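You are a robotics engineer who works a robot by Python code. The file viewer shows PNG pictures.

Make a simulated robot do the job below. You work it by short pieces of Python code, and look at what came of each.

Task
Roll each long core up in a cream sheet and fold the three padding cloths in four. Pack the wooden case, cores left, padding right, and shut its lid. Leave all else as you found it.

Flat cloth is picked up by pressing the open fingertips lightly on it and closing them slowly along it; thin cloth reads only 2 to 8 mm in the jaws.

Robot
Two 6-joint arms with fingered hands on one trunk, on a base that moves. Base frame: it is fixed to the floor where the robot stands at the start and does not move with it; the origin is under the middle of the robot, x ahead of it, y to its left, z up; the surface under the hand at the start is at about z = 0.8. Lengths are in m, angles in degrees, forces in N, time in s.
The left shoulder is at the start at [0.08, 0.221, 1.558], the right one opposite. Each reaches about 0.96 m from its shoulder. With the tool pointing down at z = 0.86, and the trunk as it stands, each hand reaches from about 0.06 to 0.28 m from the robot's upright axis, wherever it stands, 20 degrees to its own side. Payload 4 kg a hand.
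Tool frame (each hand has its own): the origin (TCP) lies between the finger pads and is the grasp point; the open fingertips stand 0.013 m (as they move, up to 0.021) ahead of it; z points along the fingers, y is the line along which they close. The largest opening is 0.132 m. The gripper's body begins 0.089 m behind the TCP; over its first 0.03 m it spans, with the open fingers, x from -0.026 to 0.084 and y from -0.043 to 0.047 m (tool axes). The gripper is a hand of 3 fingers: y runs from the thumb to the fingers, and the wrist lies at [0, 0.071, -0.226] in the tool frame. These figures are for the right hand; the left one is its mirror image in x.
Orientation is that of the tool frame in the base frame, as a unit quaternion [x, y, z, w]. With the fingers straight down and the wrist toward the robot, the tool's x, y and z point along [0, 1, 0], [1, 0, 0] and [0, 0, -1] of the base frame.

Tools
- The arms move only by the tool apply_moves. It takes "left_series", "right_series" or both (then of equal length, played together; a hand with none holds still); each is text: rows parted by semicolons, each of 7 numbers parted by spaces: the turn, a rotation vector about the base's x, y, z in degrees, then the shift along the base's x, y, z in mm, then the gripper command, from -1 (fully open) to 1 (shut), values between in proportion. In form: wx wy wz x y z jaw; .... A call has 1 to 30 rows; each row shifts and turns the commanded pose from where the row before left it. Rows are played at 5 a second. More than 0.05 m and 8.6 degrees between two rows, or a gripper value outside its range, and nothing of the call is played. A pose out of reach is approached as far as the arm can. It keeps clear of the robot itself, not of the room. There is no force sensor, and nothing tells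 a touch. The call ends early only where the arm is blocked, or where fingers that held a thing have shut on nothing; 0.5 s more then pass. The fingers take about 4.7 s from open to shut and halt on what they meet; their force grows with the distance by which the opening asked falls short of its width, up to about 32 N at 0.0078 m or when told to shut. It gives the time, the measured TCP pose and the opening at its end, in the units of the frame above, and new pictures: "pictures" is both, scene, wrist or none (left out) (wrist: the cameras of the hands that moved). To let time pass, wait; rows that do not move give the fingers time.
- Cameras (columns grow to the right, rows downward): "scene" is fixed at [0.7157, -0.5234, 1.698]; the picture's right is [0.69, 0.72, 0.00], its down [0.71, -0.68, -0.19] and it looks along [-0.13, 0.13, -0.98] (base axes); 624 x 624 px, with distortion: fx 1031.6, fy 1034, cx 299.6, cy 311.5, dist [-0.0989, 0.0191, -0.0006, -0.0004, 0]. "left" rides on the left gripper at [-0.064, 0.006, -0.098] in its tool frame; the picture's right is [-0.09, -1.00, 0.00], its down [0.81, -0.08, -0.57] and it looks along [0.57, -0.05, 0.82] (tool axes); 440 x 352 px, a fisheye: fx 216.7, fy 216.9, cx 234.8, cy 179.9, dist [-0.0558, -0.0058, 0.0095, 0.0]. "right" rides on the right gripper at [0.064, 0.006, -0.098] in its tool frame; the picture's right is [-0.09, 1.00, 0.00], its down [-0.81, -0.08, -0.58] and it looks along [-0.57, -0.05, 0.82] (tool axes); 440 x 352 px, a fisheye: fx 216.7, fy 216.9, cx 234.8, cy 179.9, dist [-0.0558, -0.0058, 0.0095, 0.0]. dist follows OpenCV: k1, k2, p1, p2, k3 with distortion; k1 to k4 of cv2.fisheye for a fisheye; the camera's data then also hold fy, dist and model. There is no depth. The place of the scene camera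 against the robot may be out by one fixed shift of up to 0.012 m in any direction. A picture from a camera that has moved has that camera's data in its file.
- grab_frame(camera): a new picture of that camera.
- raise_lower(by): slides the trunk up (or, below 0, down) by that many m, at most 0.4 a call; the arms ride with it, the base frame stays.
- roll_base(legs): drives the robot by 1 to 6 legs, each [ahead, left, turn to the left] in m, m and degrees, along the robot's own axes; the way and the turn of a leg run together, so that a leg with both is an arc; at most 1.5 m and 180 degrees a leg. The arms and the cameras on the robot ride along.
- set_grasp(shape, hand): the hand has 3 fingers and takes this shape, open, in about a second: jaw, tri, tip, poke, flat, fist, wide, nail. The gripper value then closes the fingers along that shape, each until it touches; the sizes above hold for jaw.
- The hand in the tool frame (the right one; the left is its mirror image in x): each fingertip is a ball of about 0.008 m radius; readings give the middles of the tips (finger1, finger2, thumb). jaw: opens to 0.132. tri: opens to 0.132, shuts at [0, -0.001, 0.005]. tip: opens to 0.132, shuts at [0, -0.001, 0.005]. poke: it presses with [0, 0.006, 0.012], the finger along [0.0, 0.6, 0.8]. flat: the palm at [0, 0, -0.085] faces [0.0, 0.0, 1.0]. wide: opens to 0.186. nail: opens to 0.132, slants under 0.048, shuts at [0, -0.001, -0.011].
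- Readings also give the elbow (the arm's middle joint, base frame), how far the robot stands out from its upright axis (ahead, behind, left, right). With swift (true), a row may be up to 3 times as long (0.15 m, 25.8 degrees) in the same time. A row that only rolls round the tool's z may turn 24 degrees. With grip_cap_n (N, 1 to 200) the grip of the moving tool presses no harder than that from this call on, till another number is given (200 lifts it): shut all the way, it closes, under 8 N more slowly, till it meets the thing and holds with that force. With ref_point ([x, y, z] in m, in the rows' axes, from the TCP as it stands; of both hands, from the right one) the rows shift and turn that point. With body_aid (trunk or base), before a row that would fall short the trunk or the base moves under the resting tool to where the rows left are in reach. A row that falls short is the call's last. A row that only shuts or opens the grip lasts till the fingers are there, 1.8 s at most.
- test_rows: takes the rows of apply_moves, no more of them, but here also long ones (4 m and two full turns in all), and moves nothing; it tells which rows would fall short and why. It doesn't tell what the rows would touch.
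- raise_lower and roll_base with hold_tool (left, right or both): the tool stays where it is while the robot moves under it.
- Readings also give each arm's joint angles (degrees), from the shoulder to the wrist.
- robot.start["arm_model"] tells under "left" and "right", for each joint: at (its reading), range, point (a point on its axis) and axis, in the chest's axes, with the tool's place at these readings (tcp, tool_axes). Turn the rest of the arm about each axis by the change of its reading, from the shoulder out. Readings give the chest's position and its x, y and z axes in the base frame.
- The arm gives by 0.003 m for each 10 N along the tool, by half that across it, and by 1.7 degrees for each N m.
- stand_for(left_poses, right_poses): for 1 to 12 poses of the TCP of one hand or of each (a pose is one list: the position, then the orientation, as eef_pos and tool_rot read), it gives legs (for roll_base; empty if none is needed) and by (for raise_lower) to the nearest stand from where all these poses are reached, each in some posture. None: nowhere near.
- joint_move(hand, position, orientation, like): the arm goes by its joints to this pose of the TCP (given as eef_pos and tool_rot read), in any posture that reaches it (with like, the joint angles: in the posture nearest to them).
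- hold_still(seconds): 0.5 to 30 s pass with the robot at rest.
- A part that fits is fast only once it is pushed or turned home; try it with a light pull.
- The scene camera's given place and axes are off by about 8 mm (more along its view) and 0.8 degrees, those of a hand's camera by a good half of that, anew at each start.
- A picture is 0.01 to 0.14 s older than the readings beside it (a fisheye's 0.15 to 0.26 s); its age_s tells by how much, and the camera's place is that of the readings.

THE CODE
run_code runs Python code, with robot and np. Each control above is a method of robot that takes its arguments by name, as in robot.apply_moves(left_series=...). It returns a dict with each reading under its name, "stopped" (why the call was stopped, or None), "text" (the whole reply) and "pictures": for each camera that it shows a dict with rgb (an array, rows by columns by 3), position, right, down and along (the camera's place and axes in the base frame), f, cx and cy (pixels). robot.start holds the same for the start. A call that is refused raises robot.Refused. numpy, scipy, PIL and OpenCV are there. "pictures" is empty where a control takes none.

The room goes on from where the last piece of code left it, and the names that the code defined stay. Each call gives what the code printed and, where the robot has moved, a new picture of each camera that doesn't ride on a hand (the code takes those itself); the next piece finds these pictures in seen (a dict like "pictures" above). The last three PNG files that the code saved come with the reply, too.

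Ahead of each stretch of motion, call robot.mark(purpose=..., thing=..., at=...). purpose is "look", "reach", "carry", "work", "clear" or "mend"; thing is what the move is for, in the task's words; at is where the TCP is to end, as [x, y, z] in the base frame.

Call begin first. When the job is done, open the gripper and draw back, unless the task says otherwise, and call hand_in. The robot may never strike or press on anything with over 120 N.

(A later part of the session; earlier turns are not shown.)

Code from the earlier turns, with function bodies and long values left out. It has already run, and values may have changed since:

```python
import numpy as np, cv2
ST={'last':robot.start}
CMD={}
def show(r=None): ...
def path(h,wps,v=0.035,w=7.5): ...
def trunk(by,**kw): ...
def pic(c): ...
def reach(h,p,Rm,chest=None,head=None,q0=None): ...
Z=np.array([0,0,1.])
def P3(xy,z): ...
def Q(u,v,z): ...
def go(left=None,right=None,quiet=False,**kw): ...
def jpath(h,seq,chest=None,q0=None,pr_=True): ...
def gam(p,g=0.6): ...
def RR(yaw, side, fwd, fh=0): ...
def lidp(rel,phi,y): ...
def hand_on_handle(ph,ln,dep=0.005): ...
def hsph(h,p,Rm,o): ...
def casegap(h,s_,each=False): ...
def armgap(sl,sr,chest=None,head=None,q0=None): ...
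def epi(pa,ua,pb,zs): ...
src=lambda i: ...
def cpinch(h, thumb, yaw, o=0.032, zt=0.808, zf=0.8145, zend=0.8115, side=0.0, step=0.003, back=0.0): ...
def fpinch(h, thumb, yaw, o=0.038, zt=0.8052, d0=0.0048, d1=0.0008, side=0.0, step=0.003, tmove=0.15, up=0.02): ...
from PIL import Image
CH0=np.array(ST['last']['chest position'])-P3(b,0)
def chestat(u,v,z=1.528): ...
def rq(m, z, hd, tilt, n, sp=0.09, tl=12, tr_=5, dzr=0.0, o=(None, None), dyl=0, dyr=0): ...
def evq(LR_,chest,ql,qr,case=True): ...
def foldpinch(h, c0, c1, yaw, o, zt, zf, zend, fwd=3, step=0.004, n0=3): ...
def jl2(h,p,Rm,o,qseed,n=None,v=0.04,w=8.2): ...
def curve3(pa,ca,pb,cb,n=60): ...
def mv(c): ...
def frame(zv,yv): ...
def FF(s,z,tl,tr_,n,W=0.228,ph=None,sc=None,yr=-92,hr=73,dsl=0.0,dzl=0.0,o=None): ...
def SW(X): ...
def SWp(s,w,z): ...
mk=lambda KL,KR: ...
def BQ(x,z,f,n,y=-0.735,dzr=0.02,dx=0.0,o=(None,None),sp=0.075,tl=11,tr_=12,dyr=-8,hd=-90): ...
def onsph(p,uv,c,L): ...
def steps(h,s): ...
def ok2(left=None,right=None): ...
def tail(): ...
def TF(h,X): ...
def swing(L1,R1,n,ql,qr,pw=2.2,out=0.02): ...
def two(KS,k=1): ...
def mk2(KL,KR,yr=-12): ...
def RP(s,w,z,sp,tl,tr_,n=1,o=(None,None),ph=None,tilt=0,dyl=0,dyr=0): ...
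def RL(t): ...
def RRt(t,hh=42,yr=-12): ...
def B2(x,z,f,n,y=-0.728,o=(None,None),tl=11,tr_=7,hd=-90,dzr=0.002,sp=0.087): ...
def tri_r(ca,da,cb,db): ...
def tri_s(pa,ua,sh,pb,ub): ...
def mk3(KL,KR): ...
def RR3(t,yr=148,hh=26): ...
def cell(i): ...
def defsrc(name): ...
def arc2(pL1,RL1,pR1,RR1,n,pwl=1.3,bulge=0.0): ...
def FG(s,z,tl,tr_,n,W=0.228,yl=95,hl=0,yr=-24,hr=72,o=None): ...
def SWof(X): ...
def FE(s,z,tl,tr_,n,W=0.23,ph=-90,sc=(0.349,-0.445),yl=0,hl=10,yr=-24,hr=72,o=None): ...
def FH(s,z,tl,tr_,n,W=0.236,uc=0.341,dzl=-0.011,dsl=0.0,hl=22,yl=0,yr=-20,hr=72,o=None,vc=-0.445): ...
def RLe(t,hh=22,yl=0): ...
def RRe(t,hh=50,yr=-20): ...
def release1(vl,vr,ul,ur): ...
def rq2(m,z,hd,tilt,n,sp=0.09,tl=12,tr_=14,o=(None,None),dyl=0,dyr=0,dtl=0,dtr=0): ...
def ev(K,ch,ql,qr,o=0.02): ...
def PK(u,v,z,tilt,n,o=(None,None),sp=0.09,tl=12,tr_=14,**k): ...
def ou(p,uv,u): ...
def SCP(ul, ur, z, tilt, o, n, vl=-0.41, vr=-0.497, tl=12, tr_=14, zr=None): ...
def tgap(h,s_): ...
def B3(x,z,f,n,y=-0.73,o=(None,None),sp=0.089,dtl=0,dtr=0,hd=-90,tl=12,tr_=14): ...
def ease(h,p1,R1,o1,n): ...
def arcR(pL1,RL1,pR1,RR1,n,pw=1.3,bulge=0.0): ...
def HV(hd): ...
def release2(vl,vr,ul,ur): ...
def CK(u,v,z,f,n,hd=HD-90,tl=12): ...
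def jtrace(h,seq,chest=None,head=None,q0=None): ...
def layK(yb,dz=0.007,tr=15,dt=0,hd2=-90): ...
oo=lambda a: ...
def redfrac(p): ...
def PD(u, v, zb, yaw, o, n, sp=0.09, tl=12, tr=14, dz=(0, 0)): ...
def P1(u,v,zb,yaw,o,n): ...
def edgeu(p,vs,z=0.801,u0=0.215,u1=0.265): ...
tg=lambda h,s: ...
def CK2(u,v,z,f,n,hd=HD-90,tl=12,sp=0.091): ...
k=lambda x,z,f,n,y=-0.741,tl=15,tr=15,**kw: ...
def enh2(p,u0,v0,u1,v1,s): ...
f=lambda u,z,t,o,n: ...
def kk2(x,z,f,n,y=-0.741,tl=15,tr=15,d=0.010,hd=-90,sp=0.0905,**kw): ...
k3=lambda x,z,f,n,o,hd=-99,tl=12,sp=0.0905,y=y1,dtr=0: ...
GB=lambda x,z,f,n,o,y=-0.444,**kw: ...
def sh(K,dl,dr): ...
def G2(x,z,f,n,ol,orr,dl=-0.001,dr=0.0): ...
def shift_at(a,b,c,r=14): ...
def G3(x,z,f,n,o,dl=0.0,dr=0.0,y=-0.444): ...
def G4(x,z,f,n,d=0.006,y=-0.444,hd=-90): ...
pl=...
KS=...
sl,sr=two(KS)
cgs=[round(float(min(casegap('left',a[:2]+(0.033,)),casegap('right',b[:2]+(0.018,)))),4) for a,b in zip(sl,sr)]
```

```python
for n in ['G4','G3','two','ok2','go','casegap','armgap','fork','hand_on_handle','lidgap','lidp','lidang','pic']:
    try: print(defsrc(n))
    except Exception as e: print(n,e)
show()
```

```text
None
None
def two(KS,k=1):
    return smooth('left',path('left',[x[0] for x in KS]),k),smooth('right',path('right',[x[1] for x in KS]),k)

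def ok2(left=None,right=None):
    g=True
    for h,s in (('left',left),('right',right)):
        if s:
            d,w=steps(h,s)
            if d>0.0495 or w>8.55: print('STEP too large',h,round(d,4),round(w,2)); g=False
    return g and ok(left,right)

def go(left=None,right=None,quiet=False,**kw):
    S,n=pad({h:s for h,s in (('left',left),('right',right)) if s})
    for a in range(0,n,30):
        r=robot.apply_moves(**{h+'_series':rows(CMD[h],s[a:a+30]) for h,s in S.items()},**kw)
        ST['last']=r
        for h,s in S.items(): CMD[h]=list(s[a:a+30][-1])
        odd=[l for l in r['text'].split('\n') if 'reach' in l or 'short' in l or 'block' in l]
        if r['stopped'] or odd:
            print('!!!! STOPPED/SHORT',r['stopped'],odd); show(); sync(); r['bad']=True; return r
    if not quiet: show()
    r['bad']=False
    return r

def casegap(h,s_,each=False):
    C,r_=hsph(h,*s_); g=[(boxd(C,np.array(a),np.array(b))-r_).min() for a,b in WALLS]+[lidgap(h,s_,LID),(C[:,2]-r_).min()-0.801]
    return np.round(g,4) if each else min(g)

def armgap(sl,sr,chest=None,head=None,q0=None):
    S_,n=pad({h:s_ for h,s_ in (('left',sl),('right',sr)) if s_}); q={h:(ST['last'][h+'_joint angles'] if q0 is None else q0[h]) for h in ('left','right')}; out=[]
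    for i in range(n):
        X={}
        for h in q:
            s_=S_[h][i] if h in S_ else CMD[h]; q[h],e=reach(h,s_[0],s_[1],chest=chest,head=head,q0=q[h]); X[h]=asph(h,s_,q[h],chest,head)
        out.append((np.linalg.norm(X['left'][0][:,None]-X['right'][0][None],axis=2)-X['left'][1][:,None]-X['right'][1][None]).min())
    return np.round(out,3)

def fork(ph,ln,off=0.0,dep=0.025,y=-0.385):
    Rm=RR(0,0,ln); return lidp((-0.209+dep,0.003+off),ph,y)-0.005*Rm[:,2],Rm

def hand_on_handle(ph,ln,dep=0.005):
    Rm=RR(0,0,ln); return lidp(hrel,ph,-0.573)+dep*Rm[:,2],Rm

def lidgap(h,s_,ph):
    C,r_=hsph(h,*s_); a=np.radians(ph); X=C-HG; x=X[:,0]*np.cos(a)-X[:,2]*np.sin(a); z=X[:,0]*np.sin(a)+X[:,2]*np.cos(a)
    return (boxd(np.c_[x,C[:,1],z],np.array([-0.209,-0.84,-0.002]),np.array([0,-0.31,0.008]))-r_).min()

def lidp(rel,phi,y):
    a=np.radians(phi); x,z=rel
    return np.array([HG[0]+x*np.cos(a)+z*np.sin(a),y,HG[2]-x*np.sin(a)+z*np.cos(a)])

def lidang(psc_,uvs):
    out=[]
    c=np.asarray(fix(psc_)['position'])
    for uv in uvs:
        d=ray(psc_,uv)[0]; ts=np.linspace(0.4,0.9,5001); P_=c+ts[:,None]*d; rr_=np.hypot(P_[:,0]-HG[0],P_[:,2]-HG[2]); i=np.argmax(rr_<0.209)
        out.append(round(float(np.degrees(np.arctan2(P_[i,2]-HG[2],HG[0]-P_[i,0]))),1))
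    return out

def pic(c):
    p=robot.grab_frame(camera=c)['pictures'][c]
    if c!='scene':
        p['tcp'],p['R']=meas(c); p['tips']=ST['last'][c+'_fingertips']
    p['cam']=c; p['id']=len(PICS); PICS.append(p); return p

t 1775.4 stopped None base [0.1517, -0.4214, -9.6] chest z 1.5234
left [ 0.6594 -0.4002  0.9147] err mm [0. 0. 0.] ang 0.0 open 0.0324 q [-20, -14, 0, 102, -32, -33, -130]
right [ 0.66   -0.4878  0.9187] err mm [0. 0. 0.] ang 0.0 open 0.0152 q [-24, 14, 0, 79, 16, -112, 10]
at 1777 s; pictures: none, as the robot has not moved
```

```python
KS=[G4(0.668,0.885,17,3,y=-0.45),G4(0.672,0.852,12,3,y=-0.453,d=0.003),G4(0.668,0.836,9,3,y=-0.453,d=0.0),G4(0.663,0.8285,6,3,y=-0.453,d=-0.001)]
sl,sr=two(KS)
print(ok2(sl,sr)); print(armgap(sl,sr))
for a,b in zip(sl,sr): print(np.round(a[0],4),np.round(a[2:],3),np.round(casegap('left',a),4),np.round(b[0],4),np.round(b[2:],3),np.round(casegap('right',b),4))
import inspect
for n in ['G4','G3','B3']:
    try: defsrc(n)
    except Exception as e: print(e)
ps=pic('scene'); pl=pic('left'); pr=pic('right')
from PIL import Image
Image.fromarray(ps['rgb']).save('s.png'); Image.fromarray(np.hstack([pl['rgb'],pr['rgb']])).resize((1760,704)).save('w.png')
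```

```text
12 rows: every row is in reach
left fingertips at the last pose, as now bent (base frame): [[0.639, -0.398, 0.819], [0.641, -0.422, 0.825], [0.684, -0.41, 0.829]]
right fingertips at the last pose, as now bent (base frame): [[0.679, -0.485, 0.83], [0.672, -0.509, 0.825], [0.652, -0.497, 0.827]]
True
[0.015 0.016 0.016 0.015 0.015 0.015 0.015 0.015 0.015 0.015 0.015 0.015]
[ 0.6623 -0.4021  0.9038] [0.] 0.0427 [ 0.6627 -0.4899  0.9085] [0.] 0.0464
[ 0.6651 -0.4041  0.8929] [0.] 0.0375 [ 0.6653 -0.4919  0.8982] [0.] 0.0415
[ 0.6676 -0.4058  0.8821] [0.] 0.0316 [ 0.6677 -0.4937  0.8877] [0.] 0.0359
[ 0.6693 -0.407   0.8715] [0.] 0.0275 [ 0.6693 -0.495   0.8765] [0.] 0.0302
[ 0.6707 -0.408   0.861 ] [0.] 0.0252 [ 0.6707 -0.496   0.865 ] [0.] 0.0259
[ 0.6713 -0.4088  0.8519] [0.] 0.0248 [ 0.6713 -0.4968  0.8549] [0.] 0.024
[ 0.6707 -0.409   0.8457] [0.] 0.0191 [ 0.6707 -0.497   0.8477] [0.] 0.0227
[ 0.6693 -0.409   0.8408] [0.] 0.0144 [ 0.6693 -0.497   0.8418] [0.] 0.0175
[ 0.6679 -0.409   0.8366] [0.] 0.0103 [ 0.6679 -0.497   0.8368] [0.] 0.0126
[ 0.6663 -0.409   0.8337] [0.] 0.0074 [ 0.6663 -0.497   0.8333] [0.] 0.0089
[ 0.6647 -0.409   0.8313] [0.] 0.0052 [ 0.6647 -0.497   0.8307] [0.] 0.0061
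[ 0.663 -0.409  0.829] [0.] 0.003 [ 0.663 -0.497  0.828] [0.] 0.0033
at 1783 s; pictures: scene, s.png, w.png
```

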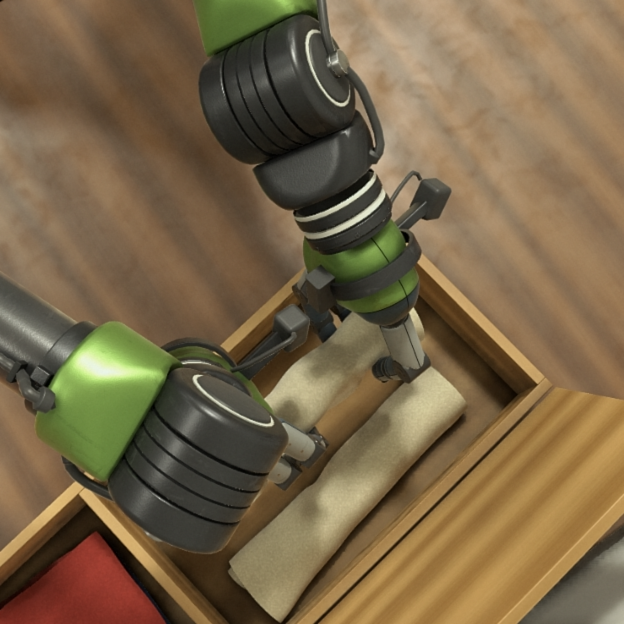

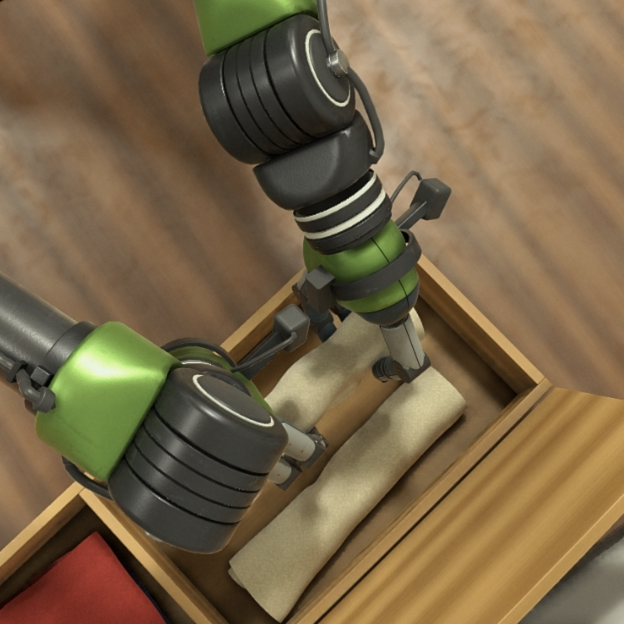

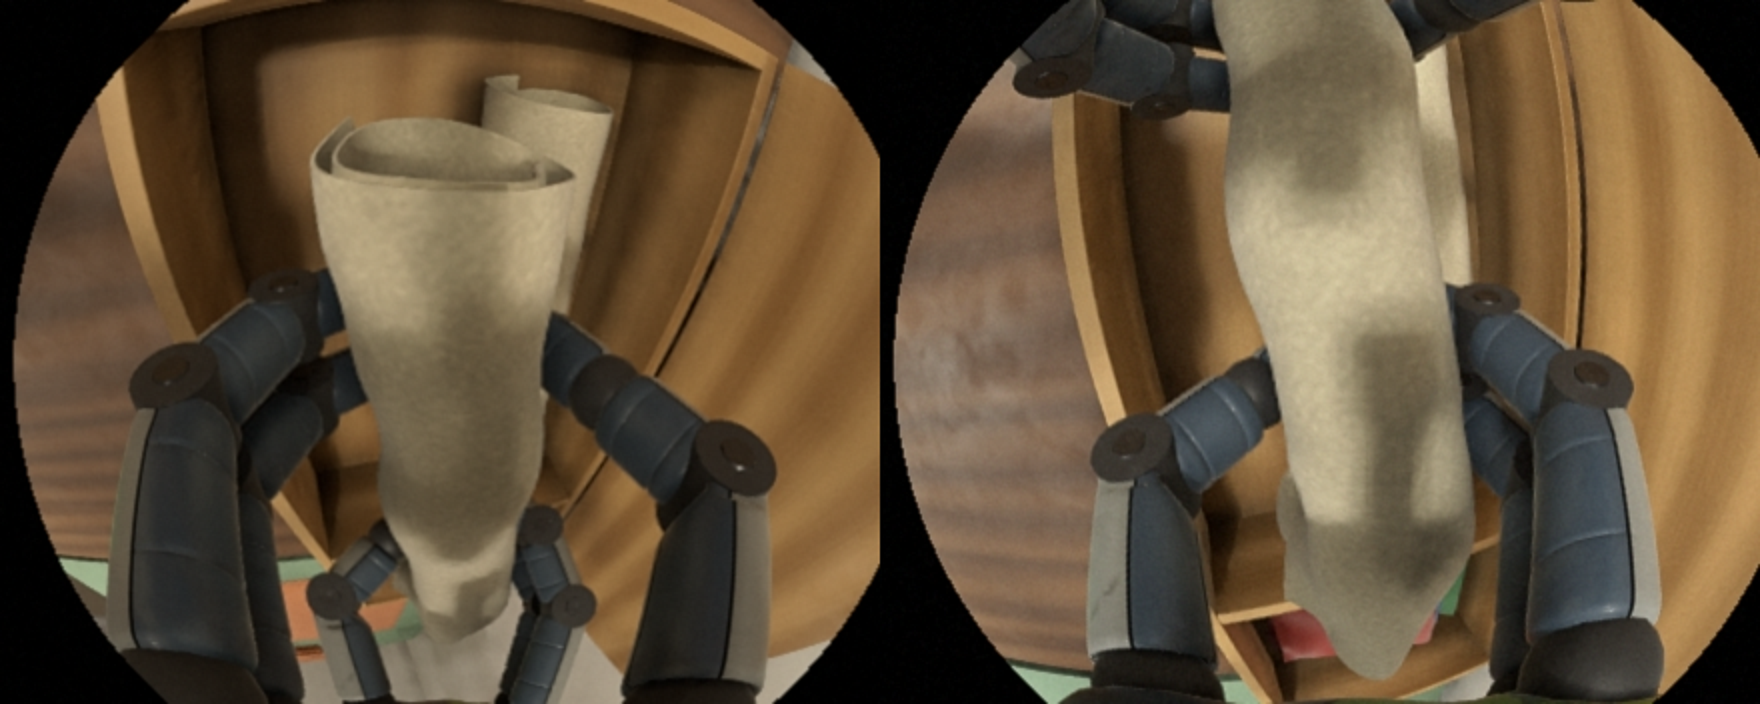

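```python
robot.mark(purpose="carry",thing="rolled core",at=list(map(float,P3(*sl[-1][0]) if False else Q(*sl[-1][0]))))
r=go(sl[:9],sr[:9])
ps=pic('scene'); pl=pic('left'); pr=pic('right')
Image.fromarray(np.hstack([pl['rgb'],pr['rgb']])).resize((1760,704)).save('w.png')
print(sl[-1][0],Q(*sl[-1][0]))
```

```text
t 1785.5 stopped None base [0.1517, -0.4214, -9.6] chest z 1.5231
left [ 0.6679 -0.4093  0.8356] err mm [-0.  -0.3 -1. ] ang 0.3 open 0.0304 q [-18, -6, 0, 85, -24, -33, -134]
right [ 0.6683 -0.4973  0.8388] err mm [ 0.4 -0.3  2. ] ang 0.3 open 0.0142 q [-21, 26, 0, 48, 16, -102, 5]
[ 0.663 -0.409  0.829] [ 0.58370975 -0.51588073  0.829     ]
at 1786 s; pictures: scene, w.png
```

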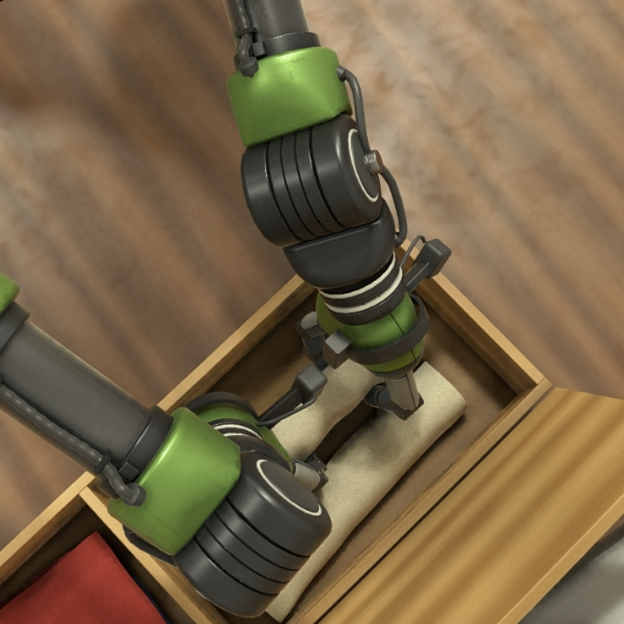

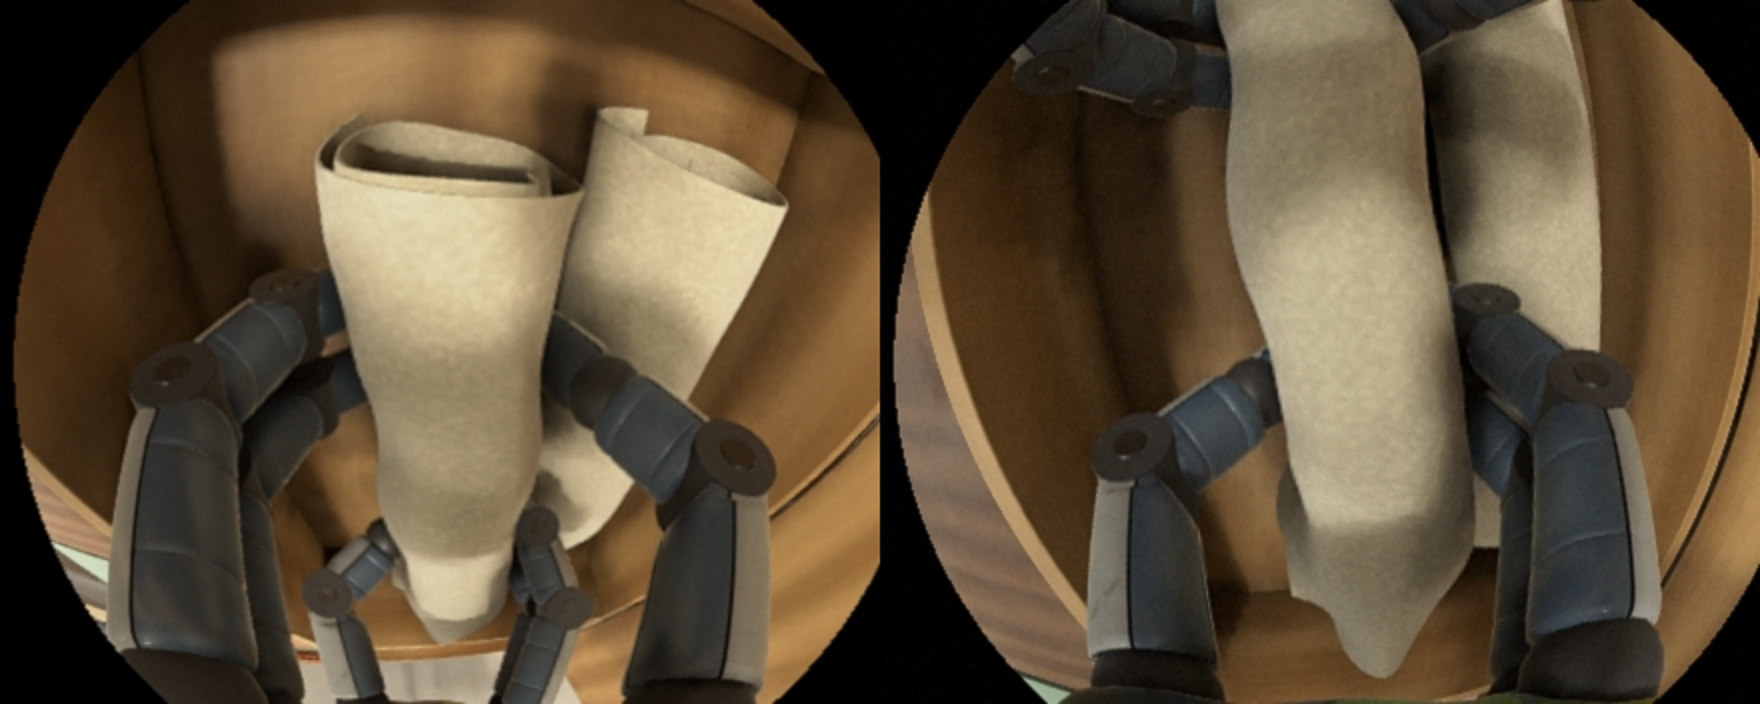

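```python
print(G3(0.664,0.829,3,2,0.048,y=-0.453))
print(G4(0.664,0.829,3,2,y=-0.453))
defsrc('path'); print(defsrc('path')); print(defsrc('pad')); print(defsrc('rows')); print(defsrc('hsph'))
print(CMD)
```

```text
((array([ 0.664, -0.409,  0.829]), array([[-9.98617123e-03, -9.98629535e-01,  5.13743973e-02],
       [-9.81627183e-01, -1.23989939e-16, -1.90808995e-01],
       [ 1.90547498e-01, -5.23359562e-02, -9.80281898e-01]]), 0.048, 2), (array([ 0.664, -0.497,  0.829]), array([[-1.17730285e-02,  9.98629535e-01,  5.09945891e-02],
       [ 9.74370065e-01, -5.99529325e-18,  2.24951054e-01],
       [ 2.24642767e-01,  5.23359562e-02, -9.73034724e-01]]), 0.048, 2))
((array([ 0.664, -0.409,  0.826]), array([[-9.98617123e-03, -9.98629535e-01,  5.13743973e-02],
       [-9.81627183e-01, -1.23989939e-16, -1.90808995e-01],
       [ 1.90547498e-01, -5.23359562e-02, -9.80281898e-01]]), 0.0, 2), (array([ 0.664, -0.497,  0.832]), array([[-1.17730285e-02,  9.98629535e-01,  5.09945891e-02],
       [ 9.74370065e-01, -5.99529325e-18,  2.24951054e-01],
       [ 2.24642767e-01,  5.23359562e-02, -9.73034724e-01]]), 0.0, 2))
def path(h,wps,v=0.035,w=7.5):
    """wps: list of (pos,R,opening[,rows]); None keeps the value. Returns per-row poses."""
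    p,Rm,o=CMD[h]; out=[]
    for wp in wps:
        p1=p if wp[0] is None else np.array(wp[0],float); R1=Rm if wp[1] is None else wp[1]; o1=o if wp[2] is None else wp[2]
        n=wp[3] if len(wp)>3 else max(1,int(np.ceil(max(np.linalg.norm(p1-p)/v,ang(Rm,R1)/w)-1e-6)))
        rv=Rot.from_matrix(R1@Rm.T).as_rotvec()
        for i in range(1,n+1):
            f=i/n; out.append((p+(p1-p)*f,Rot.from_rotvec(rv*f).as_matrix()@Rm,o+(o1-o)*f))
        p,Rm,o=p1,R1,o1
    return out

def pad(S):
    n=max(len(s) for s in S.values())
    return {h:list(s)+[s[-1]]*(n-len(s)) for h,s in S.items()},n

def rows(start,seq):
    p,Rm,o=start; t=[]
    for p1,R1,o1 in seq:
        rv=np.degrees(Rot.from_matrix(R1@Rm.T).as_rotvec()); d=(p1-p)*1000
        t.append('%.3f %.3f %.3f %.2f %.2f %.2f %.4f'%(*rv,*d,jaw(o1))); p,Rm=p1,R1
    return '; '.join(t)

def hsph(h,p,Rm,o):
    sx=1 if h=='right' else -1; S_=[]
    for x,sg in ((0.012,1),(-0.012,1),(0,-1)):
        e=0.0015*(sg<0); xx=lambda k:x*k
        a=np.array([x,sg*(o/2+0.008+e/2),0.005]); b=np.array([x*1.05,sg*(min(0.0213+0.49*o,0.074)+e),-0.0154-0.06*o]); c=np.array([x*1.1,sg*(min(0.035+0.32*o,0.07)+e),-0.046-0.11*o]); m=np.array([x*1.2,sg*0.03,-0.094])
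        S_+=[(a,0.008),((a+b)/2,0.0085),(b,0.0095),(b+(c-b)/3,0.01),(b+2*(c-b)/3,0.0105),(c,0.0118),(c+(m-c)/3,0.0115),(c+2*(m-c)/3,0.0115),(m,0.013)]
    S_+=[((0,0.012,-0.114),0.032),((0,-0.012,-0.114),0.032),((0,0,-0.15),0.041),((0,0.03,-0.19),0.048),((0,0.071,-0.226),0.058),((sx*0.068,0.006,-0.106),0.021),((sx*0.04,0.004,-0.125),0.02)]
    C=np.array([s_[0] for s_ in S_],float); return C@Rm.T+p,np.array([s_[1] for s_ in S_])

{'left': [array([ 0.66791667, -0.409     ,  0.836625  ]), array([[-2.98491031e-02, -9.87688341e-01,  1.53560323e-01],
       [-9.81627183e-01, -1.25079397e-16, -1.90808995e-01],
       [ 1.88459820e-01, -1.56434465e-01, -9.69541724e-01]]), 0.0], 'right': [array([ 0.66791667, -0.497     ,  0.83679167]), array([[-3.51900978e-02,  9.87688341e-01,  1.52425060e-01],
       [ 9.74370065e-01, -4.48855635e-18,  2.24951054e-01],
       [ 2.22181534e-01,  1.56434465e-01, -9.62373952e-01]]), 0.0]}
at 1786 s; pictures: none, as the robot has not moved
```

```python
KS=[G4(0.665,0.830,6,2,y=-0.453,d=-0.001),G4(0.665,0.829,4,3,y=-0.453,d=-0.0005),G4(0.665,0.829,2.5,6,y=-0.453,d=0.0)]
sl=path('left',[k[0] for k in KS]); sr=path('right',[k[1] for k in KS])
ol=[0,0,0,0,0,0.026,0.031,0.036,0.040,0.044,0.047]; orr=[0,0,0.018,0.022,0.026,0.030,0.034,0.038,0.042,0.045,0.047]
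sl=[(a[0],a[1],o) for a,o in zip(sl,ol)]; sr=[(a[0],a[1],o) for a,o in zip(sr,orr)]
for a,b in zip(sl,sr): print(np.round(a[0],4),a[2],casegap('left',(a[0],a[1],max(a[2],0.031)),True),np.round(b[0],4),b[2],np.round(casegap('right',(b[0],b[1],max(b[2],0.014))),4))
print(ok2(sl,sr),armgap(sl,sr))
```

```text
[ 0.6665 -0.409   0.8336] 0 [0.0115 0.0604 0.0211 0.3993 0.2013 0.0054 0.0702 0.0144] [ 0.6665 -0.497   0.8331] 0 0.0083
[ 0.665  -0.409   0.8305] 0 [0.0112 0.0602 0.0185 0.3993 0.2013 0.0029 0.0702 0.0119] [ 0.665  -0.497   0.8295] 0 0.005
[ 0.665  -0.409   0.8301] 0 [0.0117 0.0595 0.0182 0.3993 0.2013 0.0027 0.0696 0.0117] [ 0.665  -0.497   0.8292] 0.018 0.0047
[ 0.665  -0.409   0.8297] 0 [0.0123 0.0589 0.018  0.3993 0.2013 0.0026 0.069  0.0116] [ 0.665 -0.497  0.829] 0.022 0.0045
[ 0.665  -0.409   0.8292] 0 [0.0128 0.0583 0.0177 0.3993 0.2013 0.0024 0.0684 0.0114] [ 0.665  -0.497   0.8288] 0.026 0.0044
[ 0.665  -0.409   0.8292] 0.026 [0.013  0.0581 0.0177 0.3993 0.2013 0.0025 0.0682 0.0115] [ 0.665  -0.497   0.8288] 0.03 0.0044
[ 0.665  -0.409   0.8292] 0.031 [0.0132 0.0578 0.0177 0.3993 0.2013 0.0025 0.068  0.0115] [ 0.665  -0.497   0.8288] 0.034 0.0044
[ 0.665  -0.409   0.8291] 0.036 [0.0118 0.056  0.0177 0.3993 0.2013 0.0025 0.0662 0.0115] [ 0.665  -0.497   0.8289] 0.038 0.0044
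[ 0.665  -0.409   0.8291] 0.04 [0.0107 0.0546 0.0177 0.3993 0.2013 0.0024 0.0647 0.0114] [ 0.665  -0.497   0.8289] 0.042 0.0045
[ 0.665 -0.409  0.829] 0.044 [0.0097 0.0531 0.0177 0.3993 0.2013 0.0024 0.0632 0.0114] [ 0.665 -0.497  0.829] 0.045 0.0046
[ 0.665 -0.409  0.829] 0.047 [0.0089 0.0519 0.0177 0.3993 0.2013 0.0024 0.062  0.0114] [ 0.665 -0.497  0.829] 0.047 0.0047
11 rows: every row is in reach
left fingertips at the last pose, as now bent (base frame): [[0.64, -0.398, 0.821], [0.642, -0.422, 0.826], [0.686, -0.41, 0.828]]
right fingertips at the last pose, as now bent (base frame): [[0.681, -0.485, 0.83], [0.674, -0.509, 0.827], [0.654, -0.497, 0.829]]
True [0.015 0.015 0.015 0.015 0.015 0.015 0.015 0.015 0.015 0.015 0.015]
at 1786 s; pictures: scene
```

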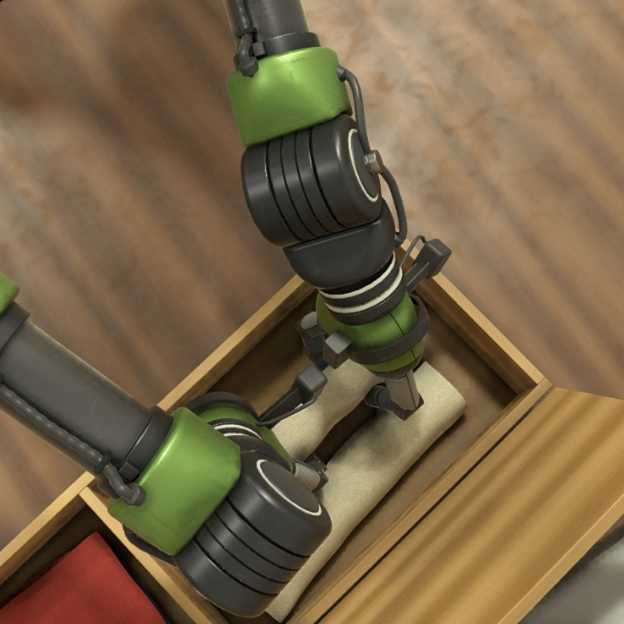

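```python
sl=[(a[0]+np.array([0,0,0.001]),a[1],a[2]) for a in sl]
robot.mark(purpose="carry",thing="rolled core",at=list(map(float,Q(*sl[-1][0]))))
r=go(sl,sr)
ps=pic('scene'); pl=pic('left'); pr=pic('right')
Image.fromarray(np.hstack([pl['rgb'],pr['rgb']])).resize((1760,704)).save('w.png')
```

```text
t 1788.8 stopped None base [0.1517, -0.4214, -9.6] chest z 1.5232
left [ 0.665  -0.4089  0.8306] err mm [0.  0.1 0.6] ang 0.3 open 0.047 q [-16, -3, 0, 83, -16, -38, -142]
right [ 0.6654 -0.4976  0.8309] err mm [ 0.4 -0.6  1.9] ang 0.6 open 0.046 q [-20, 35, 0, 30, 17, -100, 3]
at 1789 s; pictures: scene, w.png
```

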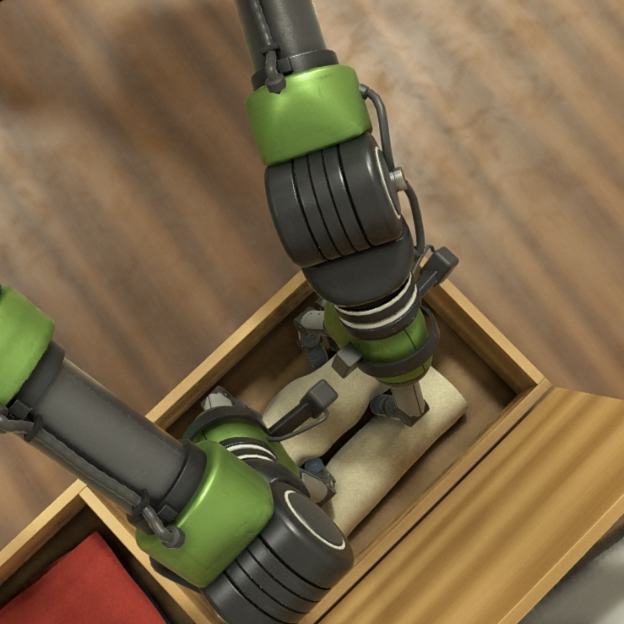

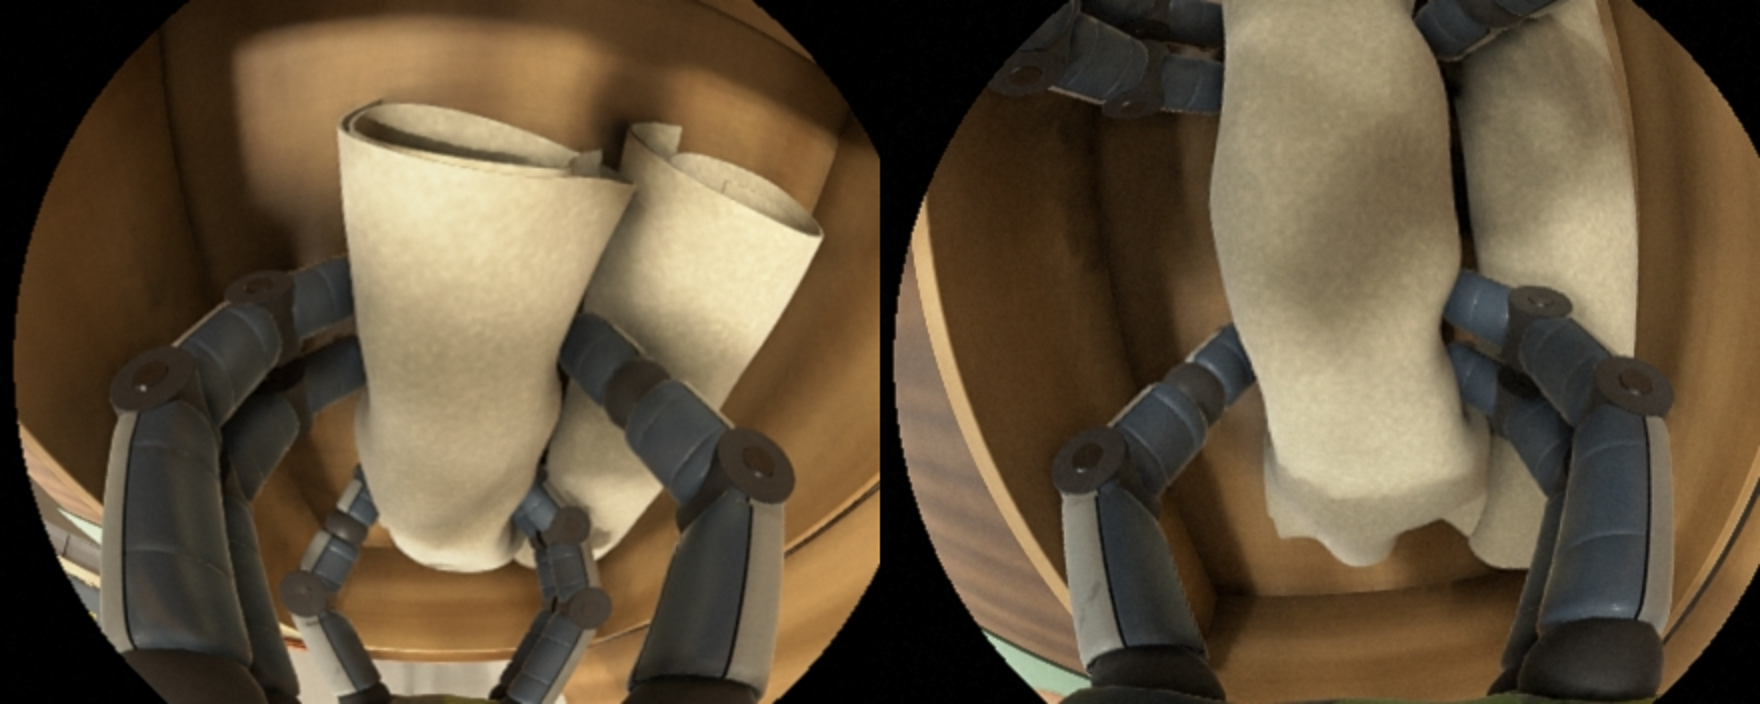

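```python
for n in ['reach','jpath','RR','jline','jl2','chestat','trunk','base','ok','smooth','ev']:
    print(defsrc(n))
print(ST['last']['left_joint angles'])
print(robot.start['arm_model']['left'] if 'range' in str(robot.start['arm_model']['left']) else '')
```

```text
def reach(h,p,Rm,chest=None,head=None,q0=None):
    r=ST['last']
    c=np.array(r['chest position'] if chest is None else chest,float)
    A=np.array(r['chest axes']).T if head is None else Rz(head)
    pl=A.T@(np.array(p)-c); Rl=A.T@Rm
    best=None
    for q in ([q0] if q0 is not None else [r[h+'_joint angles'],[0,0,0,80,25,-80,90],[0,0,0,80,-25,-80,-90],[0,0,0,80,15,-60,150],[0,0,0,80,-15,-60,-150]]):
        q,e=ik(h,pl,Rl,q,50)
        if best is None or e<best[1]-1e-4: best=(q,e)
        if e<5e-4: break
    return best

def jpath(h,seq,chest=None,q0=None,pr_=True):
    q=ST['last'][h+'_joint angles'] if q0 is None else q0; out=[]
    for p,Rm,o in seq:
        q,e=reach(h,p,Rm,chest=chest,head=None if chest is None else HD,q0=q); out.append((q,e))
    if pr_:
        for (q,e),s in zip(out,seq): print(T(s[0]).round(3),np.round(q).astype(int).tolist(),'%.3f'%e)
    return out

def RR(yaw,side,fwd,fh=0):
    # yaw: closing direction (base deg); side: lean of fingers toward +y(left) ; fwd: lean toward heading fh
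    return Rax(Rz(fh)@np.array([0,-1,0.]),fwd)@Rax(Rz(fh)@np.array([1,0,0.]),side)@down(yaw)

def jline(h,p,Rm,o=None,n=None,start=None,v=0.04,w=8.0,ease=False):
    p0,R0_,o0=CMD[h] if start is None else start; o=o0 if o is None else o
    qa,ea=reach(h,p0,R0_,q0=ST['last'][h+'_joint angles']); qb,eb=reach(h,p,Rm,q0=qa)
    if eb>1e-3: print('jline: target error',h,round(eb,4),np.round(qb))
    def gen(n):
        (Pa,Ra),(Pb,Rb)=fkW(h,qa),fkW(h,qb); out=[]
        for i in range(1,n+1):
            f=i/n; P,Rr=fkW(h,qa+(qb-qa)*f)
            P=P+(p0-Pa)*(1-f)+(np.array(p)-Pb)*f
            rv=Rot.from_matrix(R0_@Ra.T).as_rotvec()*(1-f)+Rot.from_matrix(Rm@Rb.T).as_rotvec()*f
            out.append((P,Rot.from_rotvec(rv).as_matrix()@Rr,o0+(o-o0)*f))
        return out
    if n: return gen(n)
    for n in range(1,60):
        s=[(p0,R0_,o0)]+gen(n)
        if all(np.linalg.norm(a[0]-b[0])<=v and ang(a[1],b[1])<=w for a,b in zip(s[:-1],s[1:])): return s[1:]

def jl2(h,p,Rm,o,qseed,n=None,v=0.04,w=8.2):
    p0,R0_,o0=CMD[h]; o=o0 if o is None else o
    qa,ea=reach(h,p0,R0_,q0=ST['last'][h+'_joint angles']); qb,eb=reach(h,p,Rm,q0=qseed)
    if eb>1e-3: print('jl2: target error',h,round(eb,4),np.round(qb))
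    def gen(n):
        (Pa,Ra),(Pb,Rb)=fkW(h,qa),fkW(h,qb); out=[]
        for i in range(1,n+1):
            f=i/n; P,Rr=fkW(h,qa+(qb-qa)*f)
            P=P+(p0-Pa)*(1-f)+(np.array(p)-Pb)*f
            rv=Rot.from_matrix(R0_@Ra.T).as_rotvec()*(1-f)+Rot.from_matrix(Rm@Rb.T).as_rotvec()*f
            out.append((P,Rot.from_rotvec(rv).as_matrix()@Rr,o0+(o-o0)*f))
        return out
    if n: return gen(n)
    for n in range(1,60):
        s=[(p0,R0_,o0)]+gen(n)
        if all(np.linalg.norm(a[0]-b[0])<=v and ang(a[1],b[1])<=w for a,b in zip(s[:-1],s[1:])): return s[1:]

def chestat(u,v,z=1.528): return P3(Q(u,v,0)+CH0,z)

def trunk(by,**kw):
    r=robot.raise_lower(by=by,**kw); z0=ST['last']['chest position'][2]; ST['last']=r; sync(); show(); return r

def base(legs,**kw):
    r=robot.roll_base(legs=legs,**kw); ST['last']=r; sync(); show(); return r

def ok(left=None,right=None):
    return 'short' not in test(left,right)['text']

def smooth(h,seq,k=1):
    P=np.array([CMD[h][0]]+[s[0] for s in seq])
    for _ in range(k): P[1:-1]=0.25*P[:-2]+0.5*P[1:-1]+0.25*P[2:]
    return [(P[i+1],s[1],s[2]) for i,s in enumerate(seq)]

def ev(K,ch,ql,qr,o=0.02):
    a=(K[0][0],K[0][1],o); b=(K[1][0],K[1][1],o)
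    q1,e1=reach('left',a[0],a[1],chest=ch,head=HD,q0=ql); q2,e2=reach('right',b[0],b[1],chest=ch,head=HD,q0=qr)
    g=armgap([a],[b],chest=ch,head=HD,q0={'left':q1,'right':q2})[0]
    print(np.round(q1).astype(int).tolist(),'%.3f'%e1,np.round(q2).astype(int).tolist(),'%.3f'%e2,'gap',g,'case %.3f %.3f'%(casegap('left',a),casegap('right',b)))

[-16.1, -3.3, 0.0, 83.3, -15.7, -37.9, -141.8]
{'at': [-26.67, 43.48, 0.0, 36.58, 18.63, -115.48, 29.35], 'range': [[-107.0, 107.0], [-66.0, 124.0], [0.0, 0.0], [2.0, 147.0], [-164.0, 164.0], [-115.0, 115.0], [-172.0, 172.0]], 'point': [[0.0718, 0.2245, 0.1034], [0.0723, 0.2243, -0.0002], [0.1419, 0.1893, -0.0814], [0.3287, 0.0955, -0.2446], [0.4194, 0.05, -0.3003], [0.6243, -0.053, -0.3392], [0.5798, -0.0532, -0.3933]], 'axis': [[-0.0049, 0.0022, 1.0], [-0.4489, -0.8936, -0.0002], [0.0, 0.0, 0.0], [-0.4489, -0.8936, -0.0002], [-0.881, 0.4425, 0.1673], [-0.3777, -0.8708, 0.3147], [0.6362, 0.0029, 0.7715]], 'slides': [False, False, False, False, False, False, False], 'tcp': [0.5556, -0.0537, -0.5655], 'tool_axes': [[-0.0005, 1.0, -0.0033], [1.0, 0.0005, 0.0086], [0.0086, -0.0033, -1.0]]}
at 1789 s; pictures: none, as the robot has not moved
```

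```python
def fork2(ph,ln,off=0.0,dep=0.025,y=-0.385,yaw=0,side=0):
    Rm=RR(yaw,side,ln); return lidp((-0.209+dep,0.003+off),ph,y)-0.005*Rm[:,2],Rm
print(ST['last']['chest position'],CH0)
for cz in (1.523,1.573):
  for yaw,q0 in ((-180,[-16,-3,0,83,-16,-38,-142]),(0,[-16,10,0,80,16,-90,40])):
    print('chest',cz,'yaw',yaw)
    ch=np.array(ST['last']['chest position']); ch[2]=cz; q=q0
    for ph,ln in ((104.5,26),(98,34),(90,38),(76,44),(60,50),(45,55),(35,58),(26,61)):
        p,Rm=fork2(ph,ln,yaw=yaw); q,e=reach('left',p,Rm,chest=ch,head=-9.6,q0=q); print(ph,ln,p.round(3),np.round(q).astype(int).tolist(),round(e,4))
  q=[-20,35,0,30,17,-100,3]
  for ph,ln in ((26,27),(13,21),(0,14)):
        p,Rm=hand_on_handle(ph,ln); q,e=reach('right',p,Rm,chest=ch,head=-9.6,q0=q); print('R',ph,ln,p.round(3),np.round(q).astype(int).tolist(),round(e,4))
```

```text
[0.1572, -0.42, 1.5232] [ 0.0031 -0.0017  1.5282]
chest 1.523 yaw -180
104.5 26 [ 0.837 -0.385  1.066] [-13, 11, 0, 98, -29, -49, -150] 0.0002
98 34 [ 0.816 -0.385  1.07 ] [-16, 4, 0, 103, -38, -42, -142] 0.0002
90 38 [ 0.79  -0.385  1.072] [-18, -1, 0, 107, -46, -39, -135] 0.0
76 44 [ 0.745 -0.385  1.067] [-23, -9, 0, 111, -63, -37, -119] 0.0
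60 50 [ 0.697 -0.385  1.048] [-30, -17, 0, 110, -85, -40, -96] 0.0
45 55 [ 0.658 -0.385  1.019] [-37, -21, 0, 106, -101, -47, -78] 0.0
35 58 [ 0.637 -0.385  0.995] [-41, -22, 0, 100, -109, -54, -69] 0.0001
26 61 [ 0.622 -0.385  0.97 ] [-45, -21, 0, 93, -114, -61, -62] 0.0001
chest 1.523 yaw 0
104.5 26 [ 0.837 -0.385  1.066] [-8, 31, 0, 78, 5, -115, 20] 0.0525
98 34 [ 0.816 -0.385  1.07 ] [-10, 23, 0, 90, 2, -115, 21] 0.0293
90 38 [ 0.79  -0.385  1.072] [-12, 17, 0, 98, 1, -115, 22] 0.0198
76 44 [ 0.745 -0.385  1.067] [-15, 8, 0, 109, -2, -113, 24] 0.0001
60 50 [ 0.697 -0.385  1.048] [-20, -3, 0, 116, -5, -105, 28] 0.0001
45 55 [ 0.658 -0.385  1.019] [-26, -12, 0, 117, -9, -94, 34] 0.0001
35 58 [ 0.637 -0.385  0.995] [-29, -16, 0, 116, -11, -86, 38] 0.0
26 61 [ 0.622 -0.385  0.97 ] [-33, -19, 0, 113, -14, -78, 43] 0.0
R 26 27 [ 0.65  -0.573  0.994] [-20, 7, 0, 101, 3, -115, 11] 0.0397
R 13 21 [ 0.627 -0.573  0.958] [-20, 7, 0, 96, 4, -115, 12] 0.0437
R 0 14 [ 0.613 -0.573  0.919] [-19, 9, 0, 87, 5, -115, 11] 0.0427
chest 1.573 yaw -180
104.5 26 [ 0.837 -0.385  1.066] [-13, 9, 0, 91, -33, -42, -145] 0.0
98 34 [ 0.816 -0.385  1.07 ] [-16, 3, 0, 96, -45, -36, -133] 0.0
90 38 [ 0.79  -0.385  1.072] [-18, -2, 0, 99, -55, -34, -124] 0.0001
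76 44 [ 0.745 -0.385  1.067] [-23, -9, 0, 103, -74, -34, -106] 0.0
60 50 [ 0.697 -0.385  1.048] [-30, -16, 0, 101, -95, -40, -84] 0.0
45 55 [ 0.658 -0.385  1.019] [-37, -19, 0, 95, -108, -49, -68] 0.0
35 58 [ 0.637 -0.385  0.995] [-41, -19, 0, 89, -114, -57, -60] 0.0001
26 61 [ 0.622 -0.385  0.97 ] [-45, -18, 0, 81, -118, -65, -54] 0.0
chest 1.573 yaw 0
104.5 26 [ 0.837 -0.385  1.066] [-8, 30, 0, 72, 5, -115, 19] 0.0002
98 34 [ 0.816 -0.385  1.07 ] [-10, 21, 0, 84, 2, -112, 20] 0.0001
90 38 [ 0.79  -0.385  1.072] [-12, 15, 0, 93, 1, -110, 22] 0.0
76 44 [ 0.745 -0.385  1.067] [-15, 6, 0, 103, -2, -105, 24] 0.0001
60 50 [ 0.697 -0.385  1.048] [-20, -5, 0, 109, -5, -96, 29] 0.0001
45 55 [ 0.658 -0.385  1.019] [-26, -12, 0, 110, -9, -85, 35] 0.0001
35 58 [ 0.637 -0.385  0.995] [-29, -16, 0, 107, -11, -78, 40] 0.0
26 61 [ 0.622 -0.385  0.97 ] [-33, -18, 0, 104, -15, -70, 45] 0.0
R 26 27 [ 0.65  -0.573  0.994] [-20, 6, 0, 93, 3, -113, 11] 0.0
R 13 21 [ 0.627 -0.573  0.958] [-20, 7, 0, 87, 4, -113, 11] 0.0
R 0 14 [ 0.613 -0.573  0.919] [-19, 10, 0, 77, 5, -113, 11] 0.0
at 1789 s; pictures: none, as the robot has not moved
```

```python
KS=[G3(0.665,0.838,2.5,1,0.051,y=-0.453),G3(0.665,0.848,4,1,0.055,y=-0.453),G3(0.665,0.860,6,1,0.057,y=-0.453),G3(0.665,0.872,9.5,1,0.057,y=-0.453)]
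sl=path('left',[k[0] for k in KS]); sr=path('right',[k[1] for k in KS])
for a,b in zip(sl,sr): print(np.round(casegap('left',a),4),np.round(casegap('right',b),4))
g=armgap(sl,sr); print(g); _=jpath('right',sr)
if ok2(sl,sr) and g.min()>0.011:
    robot.mark(purpose="clear",thing="rolled core",at=[0.665,-0.409,0.922])
    r=go(sl,sr)
    if not r['bad']:
        r=trunk(0.05)
ps=pic('scene'); pl=pic('left'); pr=pic('right')
Image.fromarray(np.hstack([pl['rgb'],pr['rgb']])).resize((1760,704)).save('w.png')
```

```text
0.008 0.0069
0.0089 0.0075
0.0099 0.0084
0.0108 0.0102
[0.015 0.015 0.015 0.015]
[ 0.74  -0.377  0.838] [-20, 36, 0, 28, 17, -100, 3] 0.000
[ 0.74  -0.377  0.848] [-20, 31, 0, 39, 17, -104, 5] 0.000
[ 0.74  -0.377  0.86 ] [-21, 28, 0, 47, 17, -107, 6] 0.000
[ 0.74  -0.377  0.872] [-21, 24, 0, 57, 17, -109, 7] 0.000
4 rows: every row is in reach
left fingertips at the last pose, as now bent (base frame): [[0.636, -0.398, 0.861], [0.635, -0.422, 0.865], [0.698, -0.41, 0.874]]
right fingertips at the last pose, as now bent (base frame): [[0.696, -0.485, 0.877], [0.697, -0.508, 0.872], [0.633, -0.497, 0.865]]
t 1790.1 stopped None base [0.1517, -0.4214, -9.6] chest z 1.5232
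left [ 0.665  -0.4089  0.8724] err mm [0.  0.1 0.4] ang 0.3 open 0.0565 q [-18, -8, 0, 93, -22, -38, -138]
right [ 0.6651 -0.4971  0.8744] err mm [ 0.1 -0.1  2.4] ang 0.3 open 0.0562 q [-21, 22, 0, 59, 17, -110, 8]
t 1791.4 stopped None base [0.1517, -0.4214, -9.6] chest z 1.573
left [ 0.6657 -0.4087  0.9222] err mm [0. 0. 0.] ang 0.0 open 0.0565 q [-18, -8, 0, 93, -22, -38, -138]
right [ 0.6652 -0.4974  0.9238] err mm [0. 0. 0.] ang 0.0 open 0.0562 q [-21, 22, 0, 59, 17, -110, 8]
at 1791 s; pictures: scene, w.png
```

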